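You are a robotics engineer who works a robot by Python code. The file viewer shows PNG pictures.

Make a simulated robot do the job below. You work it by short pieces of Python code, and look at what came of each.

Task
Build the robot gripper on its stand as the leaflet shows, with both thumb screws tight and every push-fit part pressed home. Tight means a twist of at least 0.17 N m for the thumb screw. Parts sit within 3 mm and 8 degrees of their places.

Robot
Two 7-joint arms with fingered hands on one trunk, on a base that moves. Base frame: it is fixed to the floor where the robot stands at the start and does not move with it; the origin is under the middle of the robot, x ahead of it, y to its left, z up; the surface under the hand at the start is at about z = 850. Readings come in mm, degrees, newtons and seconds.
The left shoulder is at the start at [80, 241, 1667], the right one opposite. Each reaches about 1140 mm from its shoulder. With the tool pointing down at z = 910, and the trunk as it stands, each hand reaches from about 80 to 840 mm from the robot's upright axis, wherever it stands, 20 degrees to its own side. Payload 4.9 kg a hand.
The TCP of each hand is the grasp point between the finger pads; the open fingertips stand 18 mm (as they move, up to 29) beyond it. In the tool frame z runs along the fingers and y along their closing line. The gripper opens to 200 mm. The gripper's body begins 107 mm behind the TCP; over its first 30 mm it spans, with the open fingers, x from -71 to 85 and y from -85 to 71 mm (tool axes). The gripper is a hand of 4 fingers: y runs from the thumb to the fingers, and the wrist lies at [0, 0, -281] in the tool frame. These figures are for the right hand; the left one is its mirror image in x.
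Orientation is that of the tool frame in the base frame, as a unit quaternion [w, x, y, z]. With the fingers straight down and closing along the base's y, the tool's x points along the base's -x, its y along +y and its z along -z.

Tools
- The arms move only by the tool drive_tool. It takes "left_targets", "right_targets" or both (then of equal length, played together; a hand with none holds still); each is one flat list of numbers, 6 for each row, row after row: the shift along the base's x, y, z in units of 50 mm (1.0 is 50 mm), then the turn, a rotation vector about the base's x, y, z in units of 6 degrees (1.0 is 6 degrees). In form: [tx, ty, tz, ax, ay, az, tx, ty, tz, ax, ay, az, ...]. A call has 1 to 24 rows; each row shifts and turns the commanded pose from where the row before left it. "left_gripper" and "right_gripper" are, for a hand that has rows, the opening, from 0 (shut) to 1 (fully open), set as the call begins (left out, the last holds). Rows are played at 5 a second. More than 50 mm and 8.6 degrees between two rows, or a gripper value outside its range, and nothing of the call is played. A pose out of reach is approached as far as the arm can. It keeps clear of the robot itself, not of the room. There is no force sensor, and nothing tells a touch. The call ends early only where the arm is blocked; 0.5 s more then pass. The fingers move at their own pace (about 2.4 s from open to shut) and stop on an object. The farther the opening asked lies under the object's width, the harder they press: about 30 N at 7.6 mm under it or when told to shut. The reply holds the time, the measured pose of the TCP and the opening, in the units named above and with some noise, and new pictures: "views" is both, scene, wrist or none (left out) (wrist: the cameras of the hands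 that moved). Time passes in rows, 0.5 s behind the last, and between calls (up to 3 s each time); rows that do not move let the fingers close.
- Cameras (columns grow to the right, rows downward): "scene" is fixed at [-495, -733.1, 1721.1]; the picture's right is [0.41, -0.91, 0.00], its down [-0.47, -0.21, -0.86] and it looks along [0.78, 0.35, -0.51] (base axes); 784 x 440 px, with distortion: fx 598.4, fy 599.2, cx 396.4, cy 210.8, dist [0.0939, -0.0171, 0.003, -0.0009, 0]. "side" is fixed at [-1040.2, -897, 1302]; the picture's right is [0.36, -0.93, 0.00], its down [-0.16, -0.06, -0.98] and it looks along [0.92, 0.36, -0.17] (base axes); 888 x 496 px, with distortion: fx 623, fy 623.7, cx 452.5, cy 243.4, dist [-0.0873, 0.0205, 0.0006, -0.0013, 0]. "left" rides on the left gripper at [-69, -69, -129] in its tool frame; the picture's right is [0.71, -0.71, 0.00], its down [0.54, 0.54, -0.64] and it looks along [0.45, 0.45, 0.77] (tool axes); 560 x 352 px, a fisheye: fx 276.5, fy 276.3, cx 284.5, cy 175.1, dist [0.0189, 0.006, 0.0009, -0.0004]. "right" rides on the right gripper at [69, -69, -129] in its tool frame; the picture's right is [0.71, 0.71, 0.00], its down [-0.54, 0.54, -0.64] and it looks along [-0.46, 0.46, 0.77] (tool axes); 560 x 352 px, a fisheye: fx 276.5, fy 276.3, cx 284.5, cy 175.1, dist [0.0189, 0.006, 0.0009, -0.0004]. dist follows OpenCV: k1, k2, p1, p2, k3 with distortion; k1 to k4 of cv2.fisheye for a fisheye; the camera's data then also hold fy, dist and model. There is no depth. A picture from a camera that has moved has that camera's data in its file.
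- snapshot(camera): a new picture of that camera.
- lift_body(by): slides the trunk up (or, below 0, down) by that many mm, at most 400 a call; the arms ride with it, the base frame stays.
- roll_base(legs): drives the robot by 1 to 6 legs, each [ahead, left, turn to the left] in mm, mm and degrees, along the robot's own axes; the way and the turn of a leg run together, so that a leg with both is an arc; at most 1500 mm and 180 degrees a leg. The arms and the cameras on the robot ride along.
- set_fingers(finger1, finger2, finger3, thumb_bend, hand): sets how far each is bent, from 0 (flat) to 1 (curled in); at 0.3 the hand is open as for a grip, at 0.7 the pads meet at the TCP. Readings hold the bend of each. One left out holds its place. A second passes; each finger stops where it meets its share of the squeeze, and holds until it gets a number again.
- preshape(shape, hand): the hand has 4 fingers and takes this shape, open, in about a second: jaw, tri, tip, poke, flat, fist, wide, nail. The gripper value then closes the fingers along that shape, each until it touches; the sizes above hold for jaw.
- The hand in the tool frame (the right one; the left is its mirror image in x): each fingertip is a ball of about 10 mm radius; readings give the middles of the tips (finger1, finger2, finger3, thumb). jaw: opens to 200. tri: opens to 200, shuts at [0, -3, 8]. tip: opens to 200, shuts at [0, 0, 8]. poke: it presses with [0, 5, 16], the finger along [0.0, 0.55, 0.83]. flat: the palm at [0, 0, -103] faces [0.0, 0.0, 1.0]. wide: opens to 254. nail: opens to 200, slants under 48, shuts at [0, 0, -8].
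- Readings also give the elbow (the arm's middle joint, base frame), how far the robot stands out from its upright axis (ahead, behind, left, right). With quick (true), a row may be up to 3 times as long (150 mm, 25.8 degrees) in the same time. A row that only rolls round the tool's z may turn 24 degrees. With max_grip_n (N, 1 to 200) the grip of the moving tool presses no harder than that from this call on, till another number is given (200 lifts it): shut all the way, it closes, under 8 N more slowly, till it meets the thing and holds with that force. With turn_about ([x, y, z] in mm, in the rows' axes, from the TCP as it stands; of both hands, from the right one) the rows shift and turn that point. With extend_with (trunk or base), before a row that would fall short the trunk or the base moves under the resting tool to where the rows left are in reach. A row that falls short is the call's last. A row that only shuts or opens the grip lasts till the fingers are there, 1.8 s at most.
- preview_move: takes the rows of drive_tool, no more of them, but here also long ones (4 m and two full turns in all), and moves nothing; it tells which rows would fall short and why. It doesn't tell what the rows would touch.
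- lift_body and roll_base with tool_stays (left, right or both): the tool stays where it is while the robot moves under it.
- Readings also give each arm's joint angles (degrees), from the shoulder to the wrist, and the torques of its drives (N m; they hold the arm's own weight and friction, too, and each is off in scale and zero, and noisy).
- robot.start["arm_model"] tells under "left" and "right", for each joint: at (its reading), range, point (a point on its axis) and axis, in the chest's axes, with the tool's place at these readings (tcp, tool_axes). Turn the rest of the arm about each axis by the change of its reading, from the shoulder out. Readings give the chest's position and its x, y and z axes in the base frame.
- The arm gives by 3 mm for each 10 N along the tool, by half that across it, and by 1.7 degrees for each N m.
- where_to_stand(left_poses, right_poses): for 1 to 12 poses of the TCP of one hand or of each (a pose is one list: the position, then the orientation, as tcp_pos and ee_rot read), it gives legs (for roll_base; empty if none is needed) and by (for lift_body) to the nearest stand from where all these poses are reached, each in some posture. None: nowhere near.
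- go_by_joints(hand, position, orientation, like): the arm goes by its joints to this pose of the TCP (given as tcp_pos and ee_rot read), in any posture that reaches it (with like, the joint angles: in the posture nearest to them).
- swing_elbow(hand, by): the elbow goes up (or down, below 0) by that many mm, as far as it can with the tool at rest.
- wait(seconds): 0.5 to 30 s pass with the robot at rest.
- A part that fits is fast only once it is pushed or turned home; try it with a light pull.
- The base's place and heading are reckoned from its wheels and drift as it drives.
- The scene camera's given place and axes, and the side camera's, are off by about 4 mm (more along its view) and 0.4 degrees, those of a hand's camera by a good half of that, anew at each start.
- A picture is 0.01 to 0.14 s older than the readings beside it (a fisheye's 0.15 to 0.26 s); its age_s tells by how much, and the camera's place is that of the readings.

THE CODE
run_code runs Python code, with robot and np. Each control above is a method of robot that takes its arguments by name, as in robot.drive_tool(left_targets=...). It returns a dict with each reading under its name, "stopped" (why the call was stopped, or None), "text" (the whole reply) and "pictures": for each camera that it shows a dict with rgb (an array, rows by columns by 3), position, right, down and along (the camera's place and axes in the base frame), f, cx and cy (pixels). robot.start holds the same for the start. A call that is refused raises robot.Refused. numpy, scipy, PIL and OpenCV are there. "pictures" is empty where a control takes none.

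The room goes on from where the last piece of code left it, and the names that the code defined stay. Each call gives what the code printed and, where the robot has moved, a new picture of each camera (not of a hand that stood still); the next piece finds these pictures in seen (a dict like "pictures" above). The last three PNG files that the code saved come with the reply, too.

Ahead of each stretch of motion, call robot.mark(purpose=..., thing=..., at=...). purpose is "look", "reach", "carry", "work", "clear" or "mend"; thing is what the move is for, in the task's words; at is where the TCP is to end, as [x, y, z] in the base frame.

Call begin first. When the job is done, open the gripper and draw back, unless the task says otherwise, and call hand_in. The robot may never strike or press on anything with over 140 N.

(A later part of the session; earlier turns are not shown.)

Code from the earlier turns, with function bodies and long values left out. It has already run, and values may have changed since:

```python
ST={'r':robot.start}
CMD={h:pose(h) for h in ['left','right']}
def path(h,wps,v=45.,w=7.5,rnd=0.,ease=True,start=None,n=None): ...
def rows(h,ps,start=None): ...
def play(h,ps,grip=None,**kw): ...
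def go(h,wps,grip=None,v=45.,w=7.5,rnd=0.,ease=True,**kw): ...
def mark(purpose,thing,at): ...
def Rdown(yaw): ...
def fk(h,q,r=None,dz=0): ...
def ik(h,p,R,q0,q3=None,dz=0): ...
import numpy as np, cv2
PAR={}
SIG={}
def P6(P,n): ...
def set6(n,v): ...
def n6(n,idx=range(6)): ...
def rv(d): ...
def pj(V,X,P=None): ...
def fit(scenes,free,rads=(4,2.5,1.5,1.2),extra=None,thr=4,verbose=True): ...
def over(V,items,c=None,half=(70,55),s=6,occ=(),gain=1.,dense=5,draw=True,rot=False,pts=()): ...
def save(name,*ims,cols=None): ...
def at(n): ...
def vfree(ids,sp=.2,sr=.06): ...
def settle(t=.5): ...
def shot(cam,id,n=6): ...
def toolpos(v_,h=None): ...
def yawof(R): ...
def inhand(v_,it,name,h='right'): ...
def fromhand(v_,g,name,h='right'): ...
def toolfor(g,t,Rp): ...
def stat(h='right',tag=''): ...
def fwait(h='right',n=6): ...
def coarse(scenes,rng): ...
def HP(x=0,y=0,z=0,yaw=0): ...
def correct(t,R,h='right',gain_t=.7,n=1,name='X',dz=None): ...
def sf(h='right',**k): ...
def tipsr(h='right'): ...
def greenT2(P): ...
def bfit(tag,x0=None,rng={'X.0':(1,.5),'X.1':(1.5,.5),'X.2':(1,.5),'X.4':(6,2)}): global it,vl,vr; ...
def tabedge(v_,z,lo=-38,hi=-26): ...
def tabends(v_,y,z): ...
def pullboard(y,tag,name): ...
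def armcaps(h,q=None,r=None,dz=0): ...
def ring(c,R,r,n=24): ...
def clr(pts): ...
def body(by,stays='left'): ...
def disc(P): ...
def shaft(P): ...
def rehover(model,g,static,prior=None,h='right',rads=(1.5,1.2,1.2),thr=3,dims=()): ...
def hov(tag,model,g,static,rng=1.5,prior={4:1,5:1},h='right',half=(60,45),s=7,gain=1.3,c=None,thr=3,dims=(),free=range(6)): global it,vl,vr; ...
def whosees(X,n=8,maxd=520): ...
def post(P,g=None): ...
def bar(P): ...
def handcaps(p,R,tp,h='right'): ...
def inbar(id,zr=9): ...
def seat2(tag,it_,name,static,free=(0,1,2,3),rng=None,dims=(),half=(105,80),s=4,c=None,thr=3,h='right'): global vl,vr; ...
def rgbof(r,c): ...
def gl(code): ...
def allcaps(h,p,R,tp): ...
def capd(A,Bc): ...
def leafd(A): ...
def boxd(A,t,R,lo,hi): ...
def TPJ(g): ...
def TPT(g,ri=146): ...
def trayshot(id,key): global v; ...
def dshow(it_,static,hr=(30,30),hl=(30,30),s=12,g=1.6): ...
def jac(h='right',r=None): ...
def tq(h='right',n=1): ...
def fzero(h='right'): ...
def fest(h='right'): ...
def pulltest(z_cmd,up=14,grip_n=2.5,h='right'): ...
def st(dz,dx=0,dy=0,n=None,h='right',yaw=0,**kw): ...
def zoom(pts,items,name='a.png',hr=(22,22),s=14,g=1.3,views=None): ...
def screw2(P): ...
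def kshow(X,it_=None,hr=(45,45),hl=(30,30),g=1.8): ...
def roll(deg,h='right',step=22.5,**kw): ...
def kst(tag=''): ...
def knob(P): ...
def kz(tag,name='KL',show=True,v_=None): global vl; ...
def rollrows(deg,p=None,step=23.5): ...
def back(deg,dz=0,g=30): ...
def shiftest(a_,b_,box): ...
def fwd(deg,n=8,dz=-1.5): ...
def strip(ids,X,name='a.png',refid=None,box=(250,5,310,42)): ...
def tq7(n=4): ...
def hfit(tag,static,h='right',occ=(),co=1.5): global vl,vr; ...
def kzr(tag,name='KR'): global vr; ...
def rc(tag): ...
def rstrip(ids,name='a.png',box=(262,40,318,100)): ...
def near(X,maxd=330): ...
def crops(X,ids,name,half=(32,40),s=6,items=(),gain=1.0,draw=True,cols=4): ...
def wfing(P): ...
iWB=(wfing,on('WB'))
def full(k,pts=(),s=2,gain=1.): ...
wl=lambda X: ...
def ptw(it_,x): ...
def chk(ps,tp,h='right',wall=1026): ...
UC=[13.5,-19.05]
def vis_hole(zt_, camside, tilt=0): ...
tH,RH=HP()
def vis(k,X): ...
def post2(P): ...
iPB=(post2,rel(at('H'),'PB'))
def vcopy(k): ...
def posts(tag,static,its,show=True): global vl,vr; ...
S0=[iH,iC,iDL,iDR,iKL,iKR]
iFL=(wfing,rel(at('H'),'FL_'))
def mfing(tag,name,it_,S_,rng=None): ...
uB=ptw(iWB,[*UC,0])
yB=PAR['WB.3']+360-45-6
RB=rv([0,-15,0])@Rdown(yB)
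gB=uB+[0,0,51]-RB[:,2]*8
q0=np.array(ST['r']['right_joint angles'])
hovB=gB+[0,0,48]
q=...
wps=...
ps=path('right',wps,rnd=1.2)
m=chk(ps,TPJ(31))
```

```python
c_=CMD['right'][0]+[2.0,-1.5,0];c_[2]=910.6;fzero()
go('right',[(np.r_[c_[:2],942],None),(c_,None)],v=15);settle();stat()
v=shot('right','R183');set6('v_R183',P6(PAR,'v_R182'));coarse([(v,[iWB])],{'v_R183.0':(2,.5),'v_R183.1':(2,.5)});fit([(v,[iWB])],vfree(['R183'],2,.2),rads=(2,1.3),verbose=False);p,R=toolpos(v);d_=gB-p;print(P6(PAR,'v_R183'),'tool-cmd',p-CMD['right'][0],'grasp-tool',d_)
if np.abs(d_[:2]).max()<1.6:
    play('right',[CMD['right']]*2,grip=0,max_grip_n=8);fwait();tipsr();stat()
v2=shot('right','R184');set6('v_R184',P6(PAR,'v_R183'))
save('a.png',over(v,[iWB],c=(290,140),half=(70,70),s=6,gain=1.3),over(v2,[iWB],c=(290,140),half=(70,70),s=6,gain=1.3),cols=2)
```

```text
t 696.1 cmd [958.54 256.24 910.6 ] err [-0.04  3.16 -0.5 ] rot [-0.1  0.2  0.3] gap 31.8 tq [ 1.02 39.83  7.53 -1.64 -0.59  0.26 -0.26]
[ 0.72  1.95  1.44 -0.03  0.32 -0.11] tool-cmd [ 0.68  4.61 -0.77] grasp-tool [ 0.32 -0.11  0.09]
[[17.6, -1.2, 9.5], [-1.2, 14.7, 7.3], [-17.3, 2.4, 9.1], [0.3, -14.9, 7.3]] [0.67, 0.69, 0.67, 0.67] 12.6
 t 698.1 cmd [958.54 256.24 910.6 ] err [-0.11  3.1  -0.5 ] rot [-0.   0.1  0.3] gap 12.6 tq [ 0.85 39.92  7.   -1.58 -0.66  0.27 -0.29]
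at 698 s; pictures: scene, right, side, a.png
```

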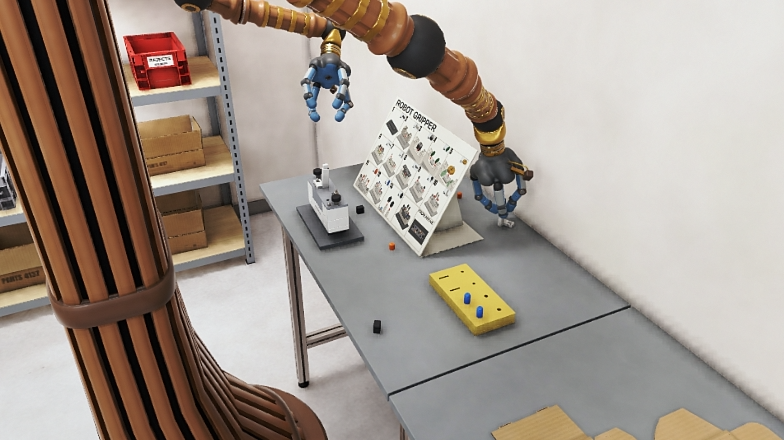

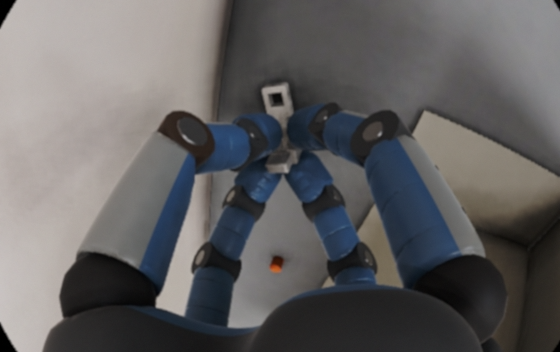

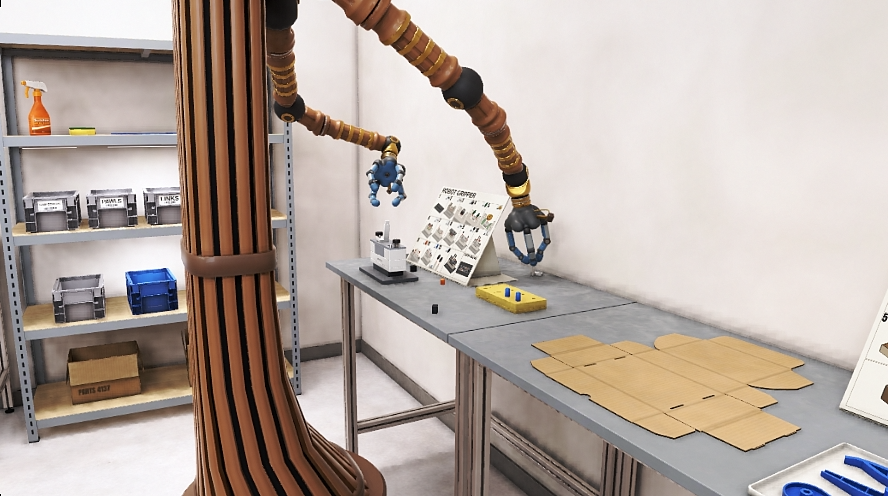

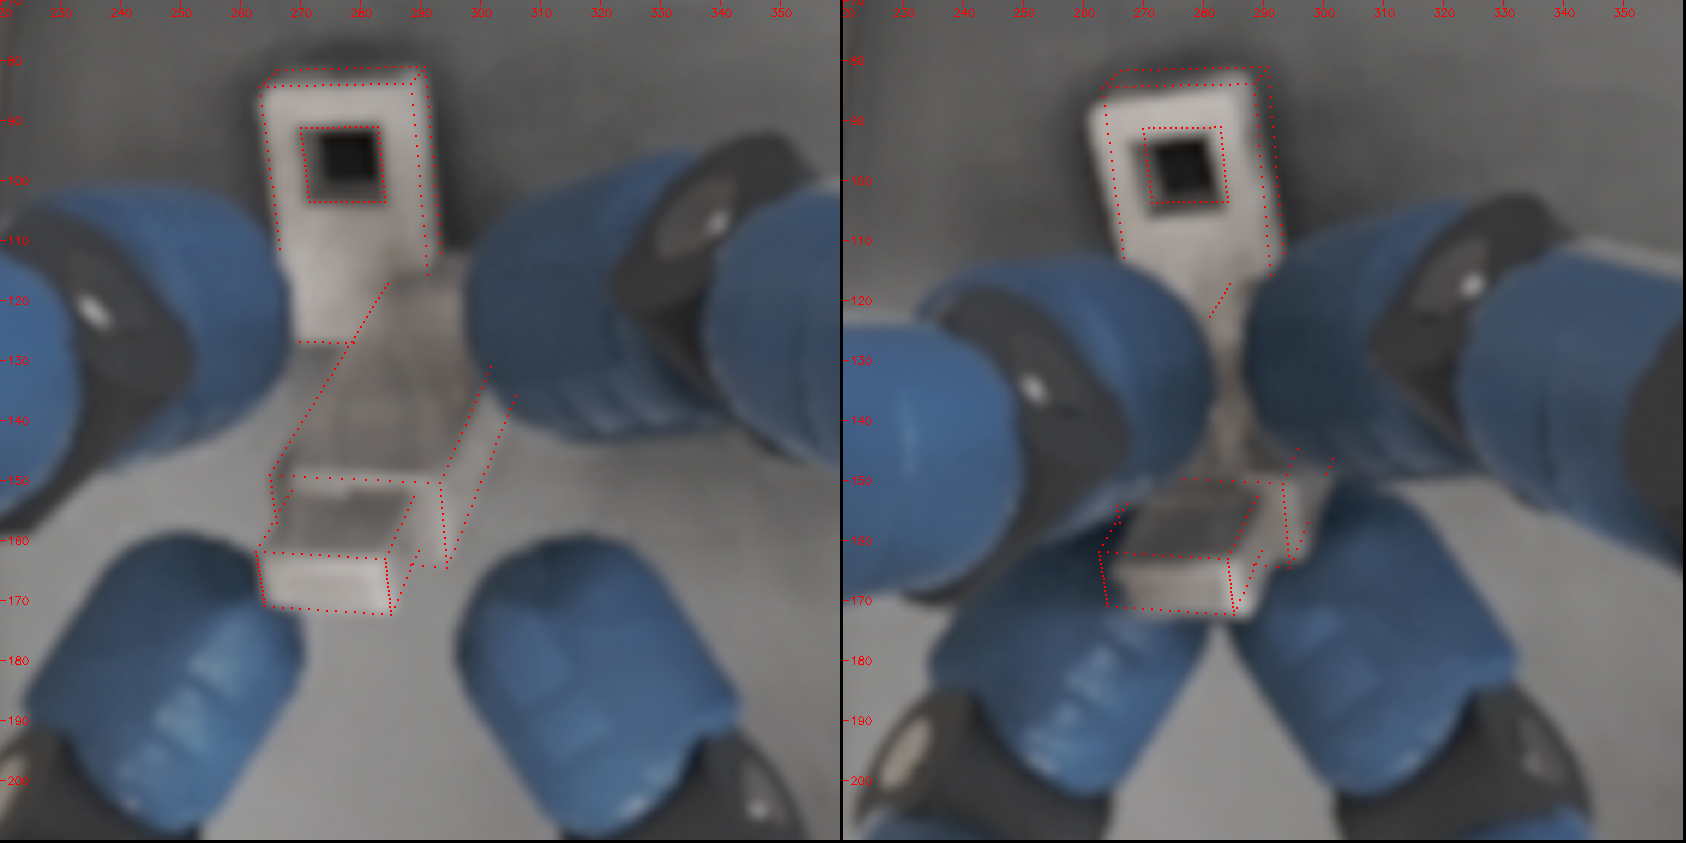

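```python
iX=(wfing,at('X'));set6('X',P6(PAR,'WB')+[0,0,851.19,0,0,0])
coarse([(v2,[iX])],{'X.0':(2,.5),'X.1':(2,.5),'X.3':(6,1.5)})
SIG['X.2']=(851.5,.7)
fit([(v2,[iX])],n6('X'),rads=(2,1.5,1.2),thr=3,verbose=False);SIG.pop('X.2');print(P6(PAR,'X'));inhand(v2,iX,'gW')
c_=CMD['right'][0];mark('carry','white finger',HP(0,-18,135)[0])
go('right',[(c_+[-1,0,12],None),(c_+[-6,-25,45],None)],v=18);settle();tipsr()
v=shot('right','R185');fromhand(v,'gW','X');g0=P6(PAR,'X').copy()
for i,s_ in[(0,1.5),(1,1.5),(2,1.),(4,3),(5,3)]: SIG['X.%d'%i]=(PAR['X.%d'%i],s_)
fit([(v,[iX])],n6('X'),rads=(2.5,1.5,1.2),thr=3,verbose=False)
for n_ in n6('X'): SIG.pop(n_,None)
inhand(v,iX,'gW')
set6('X2',g0)
save('a.png',over(v,[iX],c=(285,130),half=(50,55),s=8,gain=1.3),over(v,[iX],c=(285,130),half=(50,55),s=8,gain=1.3,draw=False),cols=2)
```

```text
[ 981.36  248.56  851.94 -153.8    -0.62   -0.74]
gW [-12.2    6.71 -61.73  57.81   7.69 -11.49]
[[17.7, -0.1, 8.4], [0.0, 14.4, 6.6], [-16.2, 1.0, 8.7], [0.3, -14.9, 7.3]] [0.67, 0.69, 0.67, 0.68] 12.5
gW [-12.67   6.53 -61.62  57.57   7.1  -11.12]
at 701 s; pictures: scene, right, side, a.png
```

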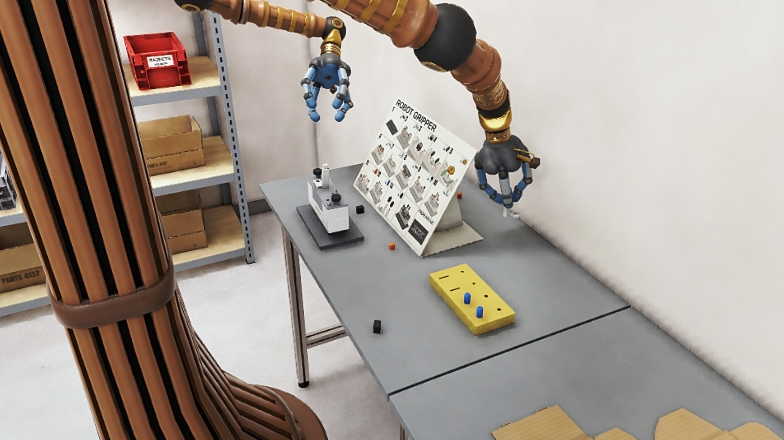

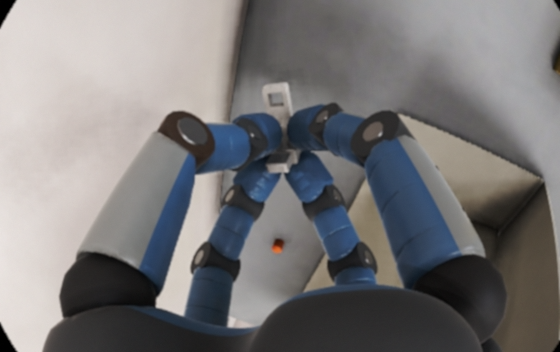

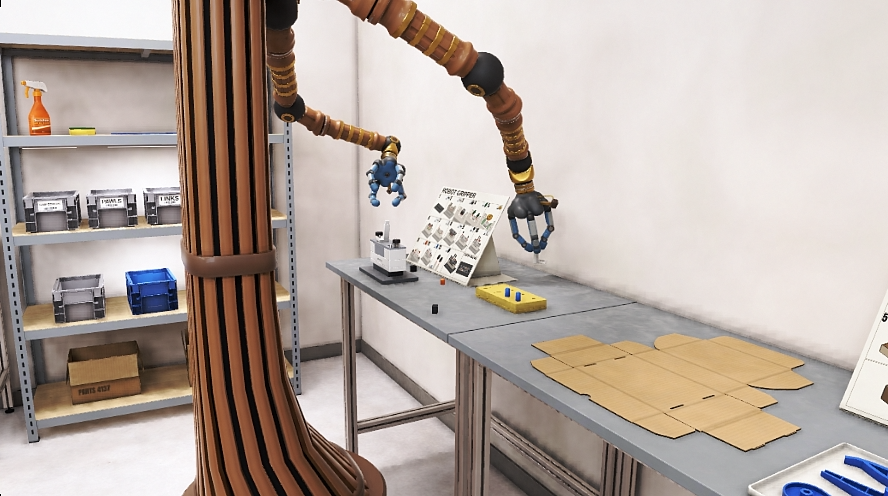

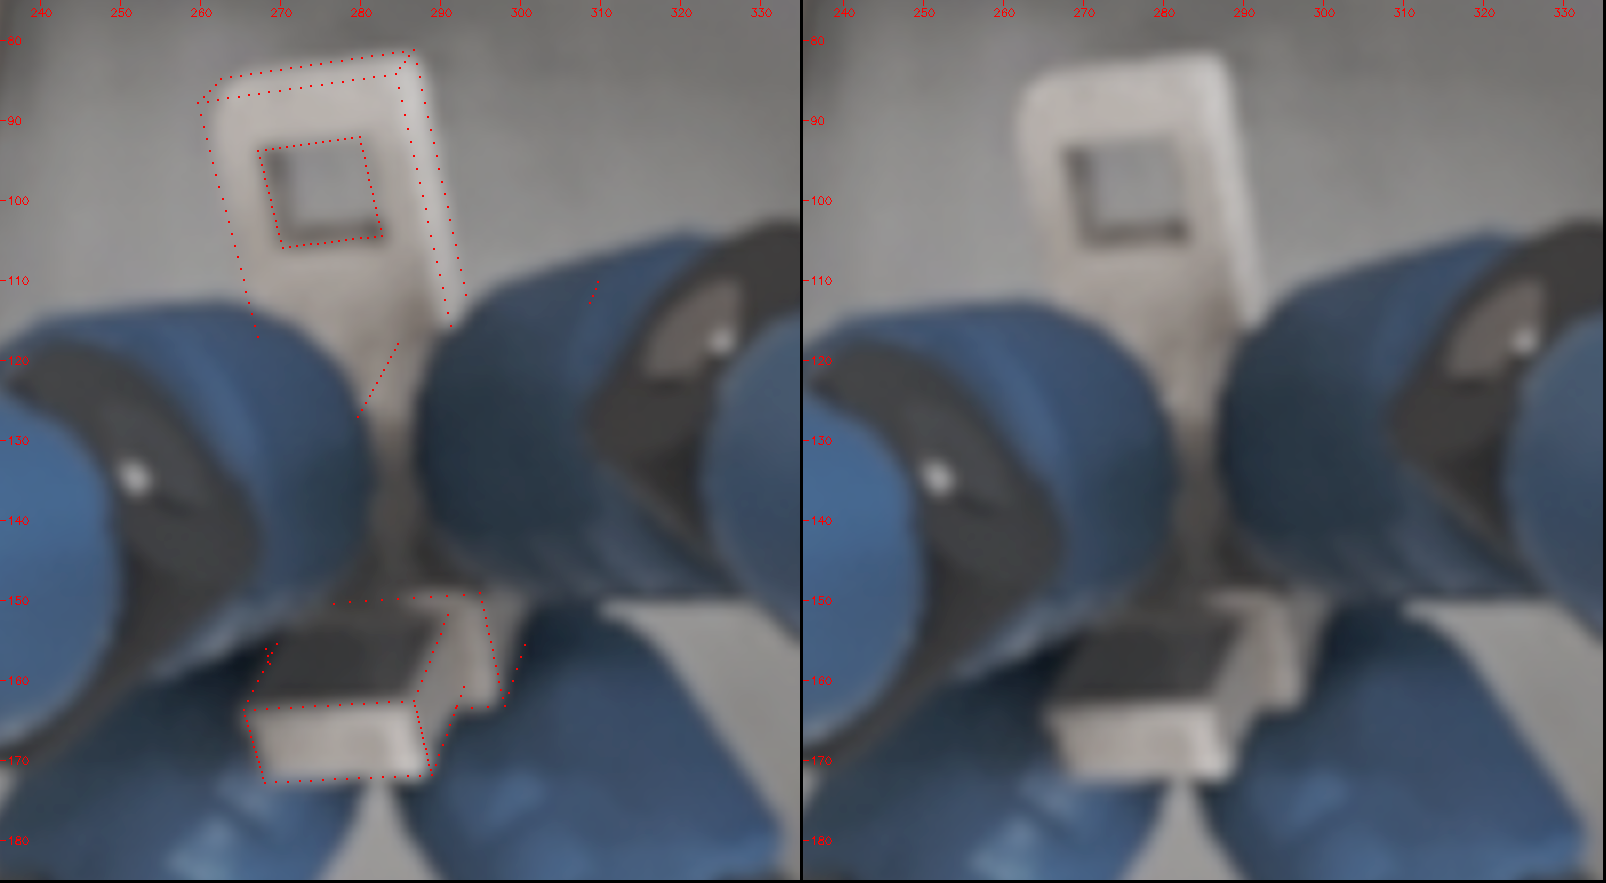

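```python
def fingd(A,it_):
    t,R=it_[1](PAR,None)
    return min(boxd(A,t,R,[5,-24,0],[22,-14,57.3]),boxd(A,t,R,[7,-22.1,57],[19.4,-15.9,68.5]))
def realcaps(p,R,tp):
    A=allcaps('right',p,R,tp);return [(a,b,(10.3 if abs(r-12.4)<.01 else r)) for a,b,r in A]
tp=ST['r']['right_fingertips']
for z_ in(100,86,76.5):
    t_,R_=HP(13.9,-36.8,z_,180);pt,Rt=toolfor('gW',t_,R_);print(z_,pt,yawof(Rt),Rt[:,2],'to first finger %.1f, open24 %.1f, open28 %.1f'%(fingd(realcaps(pt,Rt,tp),iFL),fingd(realcaps(pt,Rt,TPJ(24)),iFL),fingd(realcaps(pt,Rt,TPJ(28)),iFL)))
    print([((pt+Rt@np.array(x)-tH)@RH).round(1) for x in tp])
chk([(pt,Rt)],tp)
```

```text
100 [ 533.55  437.45 1042.43] 119.90768387202615 [ 0.2  -0.1  -0.97] to first finger 5.2, open24 1.6, open28 1.6
[array([-12.9, -27.2, 148. ]), array([ -6. ,  -5.4, 149.2]), array([ 14.8,  -8. , 151.7]), array([  9. , -30. , 154.1])]
86 [ 533.55  437.45 1028.43] 119.90768387202615 [ 0.2  -0.1  -0.97] to first finger 2.1, open24 -1.8, open28 -1.9
[array([-12.9, -27.2, 134. ]), array([ -6. ,  -5.4, 135.2]), array([ 14.8,  -8. , 137.7]), array([  9. , -30. , 140.1])]
76.5 [ 533.55  437.45 1018.93] 119.90768387202615 [ 0.2  -0.1  -0.97] to first finger -0.5, open24 -1.9, open28 -2.2
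[array([-12.9, -27.2, 124.5]), array([ -6. ,  -5.4, 125.7]), array([ 14.8,  -8. , 128.2]), array([  9. , -30. , 130.6])]
clear leaflet 181 wall 441 other hand 168
at 701 s; pictures: none, as the robot has not moved
```

```python
t_,R_=HP(13.9,-36.8,100.5,180);pt,Rt=toolfor('gW',t_,R_);TC=np.array([0.3,3.2,-1.3]);pc=pt-TC
wps=[([936,115,980],rv([0,-12,0])@Rdown(145)),([810,60,1020],rv([0,-8,0])@Rdown(135)),([620,120,1065],rv([-3,-10,0])@Rdown(125)),(pc+[0,-60,26],Rt),(pc+[0,-2,18],Rt),(pc,Rt)]
ps=path('right',wps,rnd=1.0,v=42);m=chk(ps,tp);print(len(ps),min(fingd(realcaps(p_,R__,tp),iFL) for p_,R__ in ps[-8:]))
if m[0]>20 and m[1]>10:
    play('right',ps);settle();stat();tipsr()
    SF=S0+[iFL,iPB]
    hov('186',wfing,'gW',SF,rng=1.5,half=(50,50),s=8,prior={4:2,5:2})
```

```text
clear leaflet 20 wall 28 other hand 171
21 8.719819593130875
at 701 s; pictures: none, as the robot has not moved
```

```python
wps=[([944,115,980],rv([0,-10,0])@Rdown(145)),([810,55,1020],rv([0,-6,0])@Rdown(135)),([610,105,1065],rv([-3,-10,0])@Rdown(125)),(pc+[0,-60,26],Rt),(pc+[0,-2,18],Rt),(pc,Rt)]
ps=path('right',wps,rnd=1.0,v=42);m=chk(ps,tp);print(len(ps))
if m[0]>18 and m[1]>10:
    play('right',ps);settle();stat();tipsr()
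    SF=S0+[iFL,iPB]
    hov('186',wfing,'gW',SF,rng=1.5,half=(50,50),s=8,prior={4:2,5:2})
```

```text
clear leaflet 22 wall 26 other hand 171
22
 t 706.8 cmd [ 533.25  434.25 1044.23] err [-0.25  3.85 -0.43] rot [0.  0.  0.4] gap 12.3 tq [ 0.89 20.69  9.79  5.26 -0.69 -0.61 -0.28]
[[16.9, -0.1, 9.4], [0.0, 14.4, 6.6], [-16.2, 1.0, 8.7], [0.3, -14.9, 7.3]] [0.67, 0.68, 0.67, 0.68] 12.3
gW [-13.47   6.07 -61.31  55.97   6.39 -10.37]
rel [ 14.44 -36.31 100.05 178.82  -0.28  -0.55] tool-cmd [ 0.45  4.   -2.16] {}
at 707 s; pictures: scene, right, side, a.png
```

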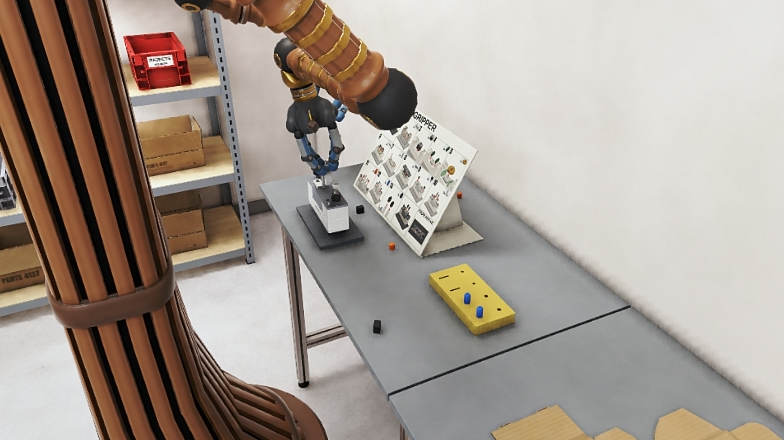

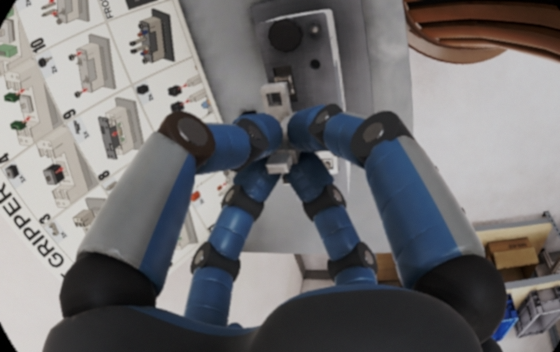

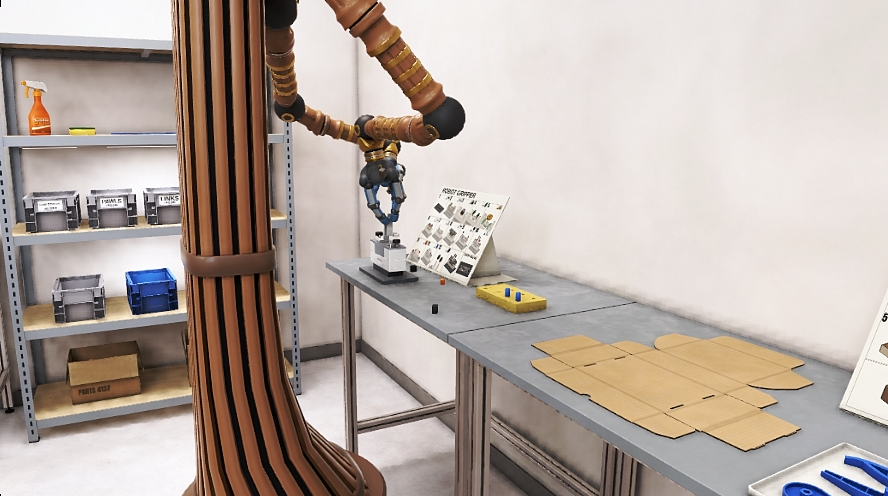

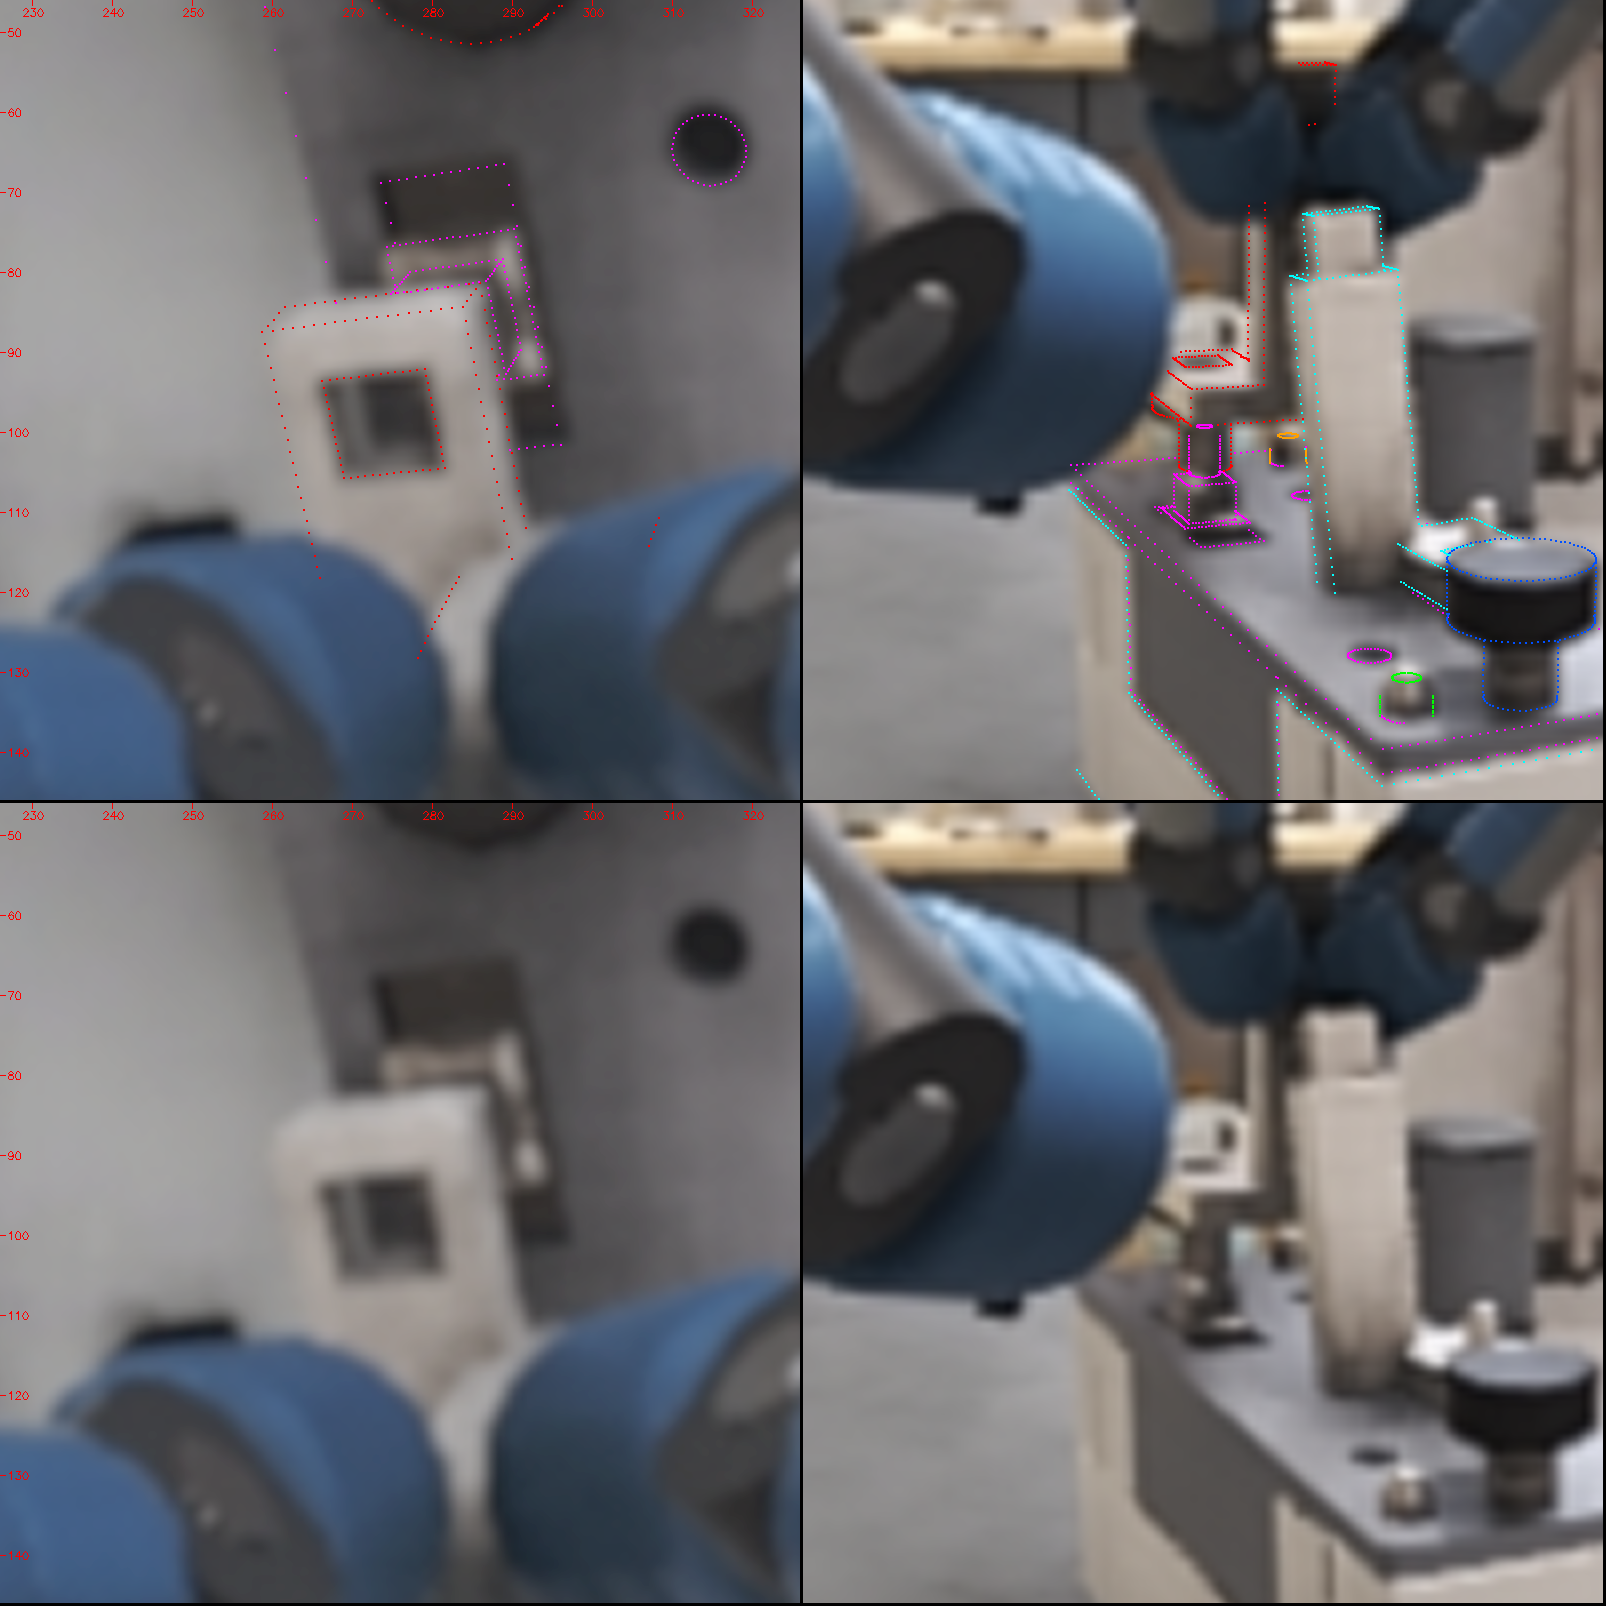

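```python
t_,R_=HP(13.8,-36.7,98,180);w1=correct(t_,R_,gain_t=.5);w2=(w1[0]-[0,0,11.5],w1[1])
play('right',[w1]+path('right',[w2],v=6,ease=False,start=w1));settle();stat();fzero()
hov('187',wfing,'gW',SF,rng=0,half=(35,35),s=12,prior={4:1.5,5:1.5})
```

```text
corr [-0.65 -0.36 -2.05] [0.29 0.54 1.18]
 t 708.3 cmd [ 532.54  433.44 1030.79] err [0.59 4.64 0.81] rot [-0.  -0.1  0.4] gap 12.3 tq [ 0.44 21.15  9.98  4.94 -0.68 -0.57 -0.28]
gW [-13.33   5.99 -62.2   56.89   7.07 -10.06]
rel [  14.25  -36.98   86.7  -179.46   -0.77   -0.08] tool-cmd [ 0.52  3.73 -1.12] {}
at 708 s; pictures: scene, right, side, a.png
```

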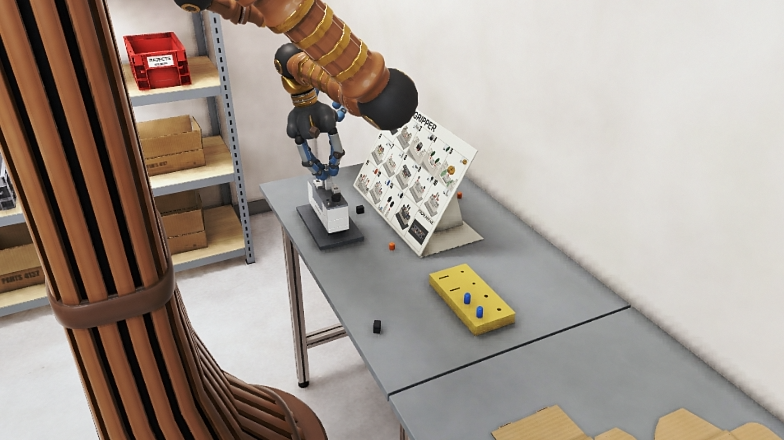

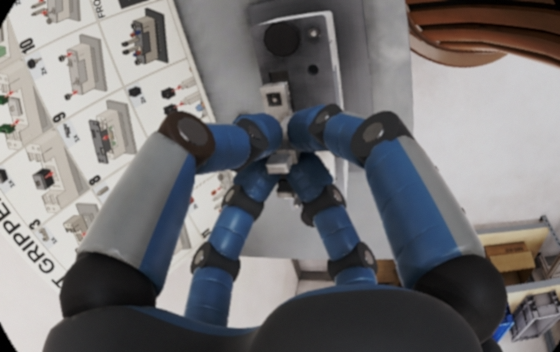

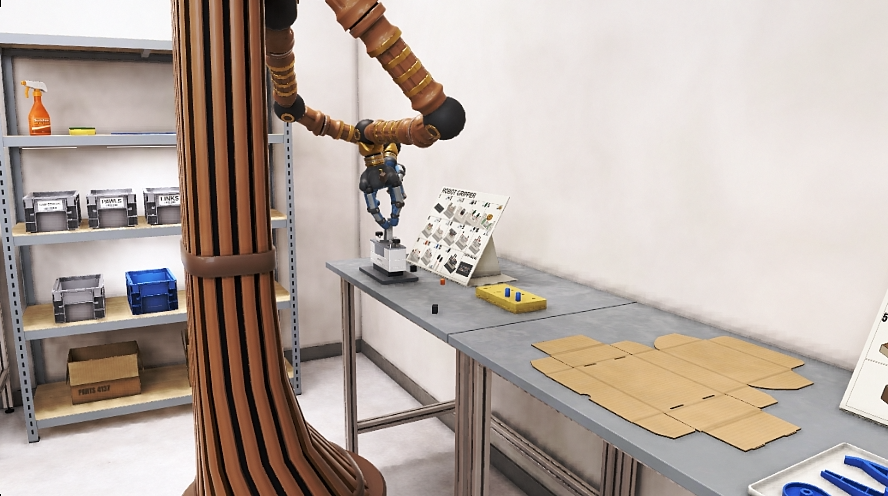

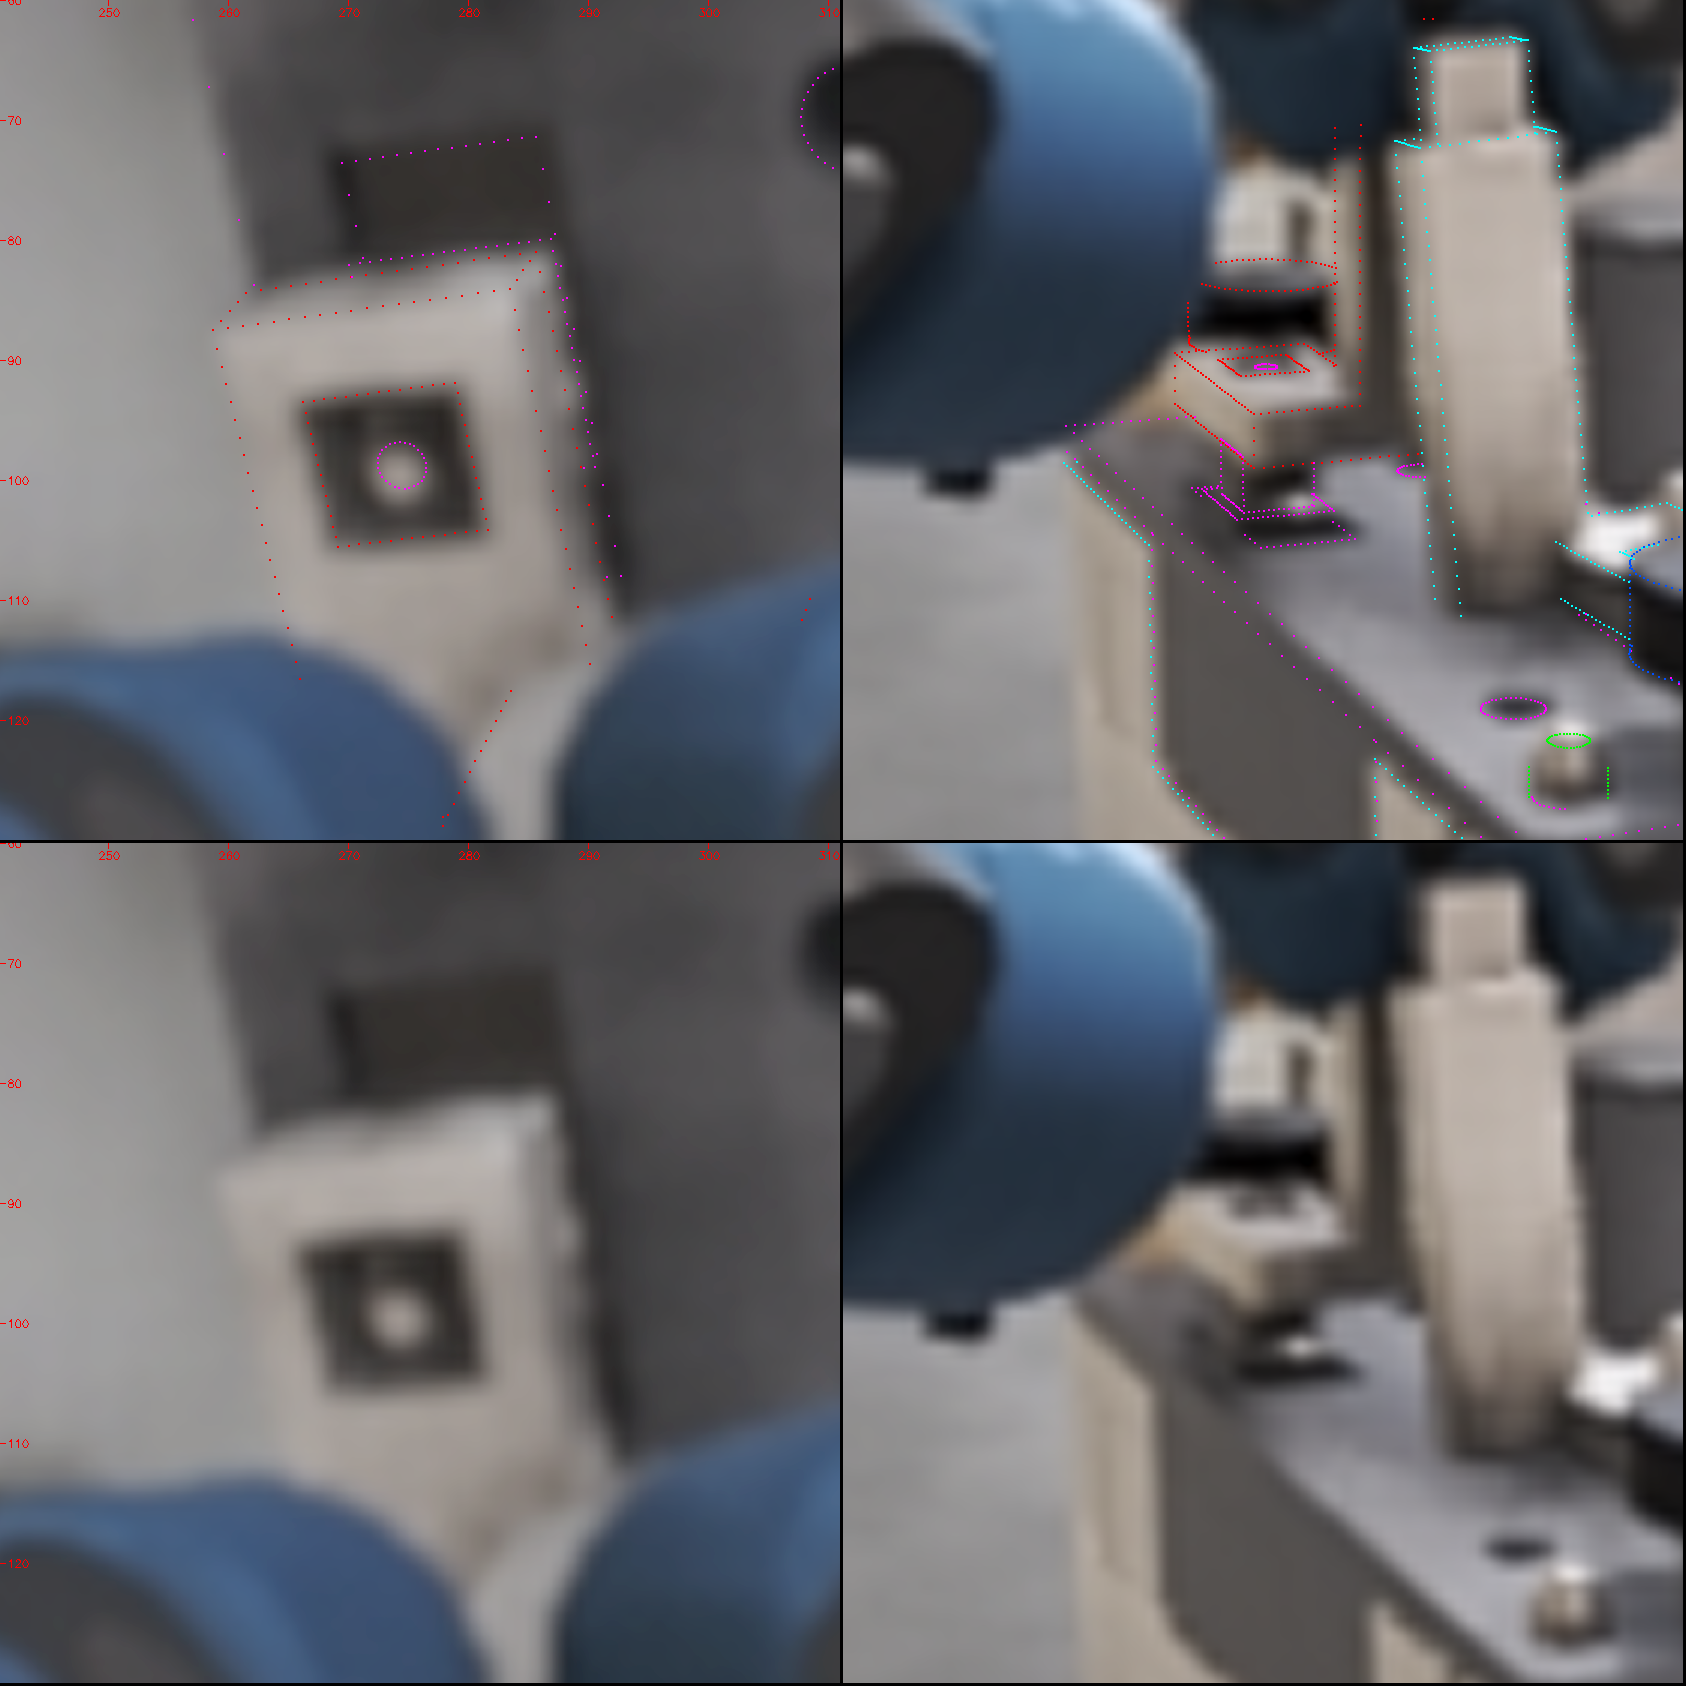

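```python
F=st(-3.5,-.35,.6)
for i in range(3):
    F=st(-3.5 if i<2 else -2.0)
    if F>3: break
hov('188',wfing,'gW',SF,rng={'X.2':(3,.5)},half=(35,35),s=12,prior={4:1.5,5:1.5})
```

```text
cmdz 1027.3 z 1026.5 yield -0.8 F [-0.1  0.2 -0.1] gap 12.3 xyerr [-0.6  4.2]
cmdz 1023.8 z 1022.4 yield -1.4 F [ 0.4  0.6 -0.6] gap 12.3 xyerr [-0.7  3.5]
cmdz 1020.3 z 1019.9 yield -0.4 F [0.5 1.1 1.7] gap 12.4 xyerr [-0.8  3.1]
cmdz 1018.3 z 1019.6 yield 1.3 F [0.1 2.  4.2] gap 12.4 xyerr [-0.3  4.1]
gW [-15.     5.61 -61.41  57.     6.83  -8.42]
rel [  14.42  -36.71   77.08 -179.11   -2.02   -1.54] tool-cmd [-0.42  4.47  0.53] {}
at 711 s; pictures: scene, right, side, a.png
```

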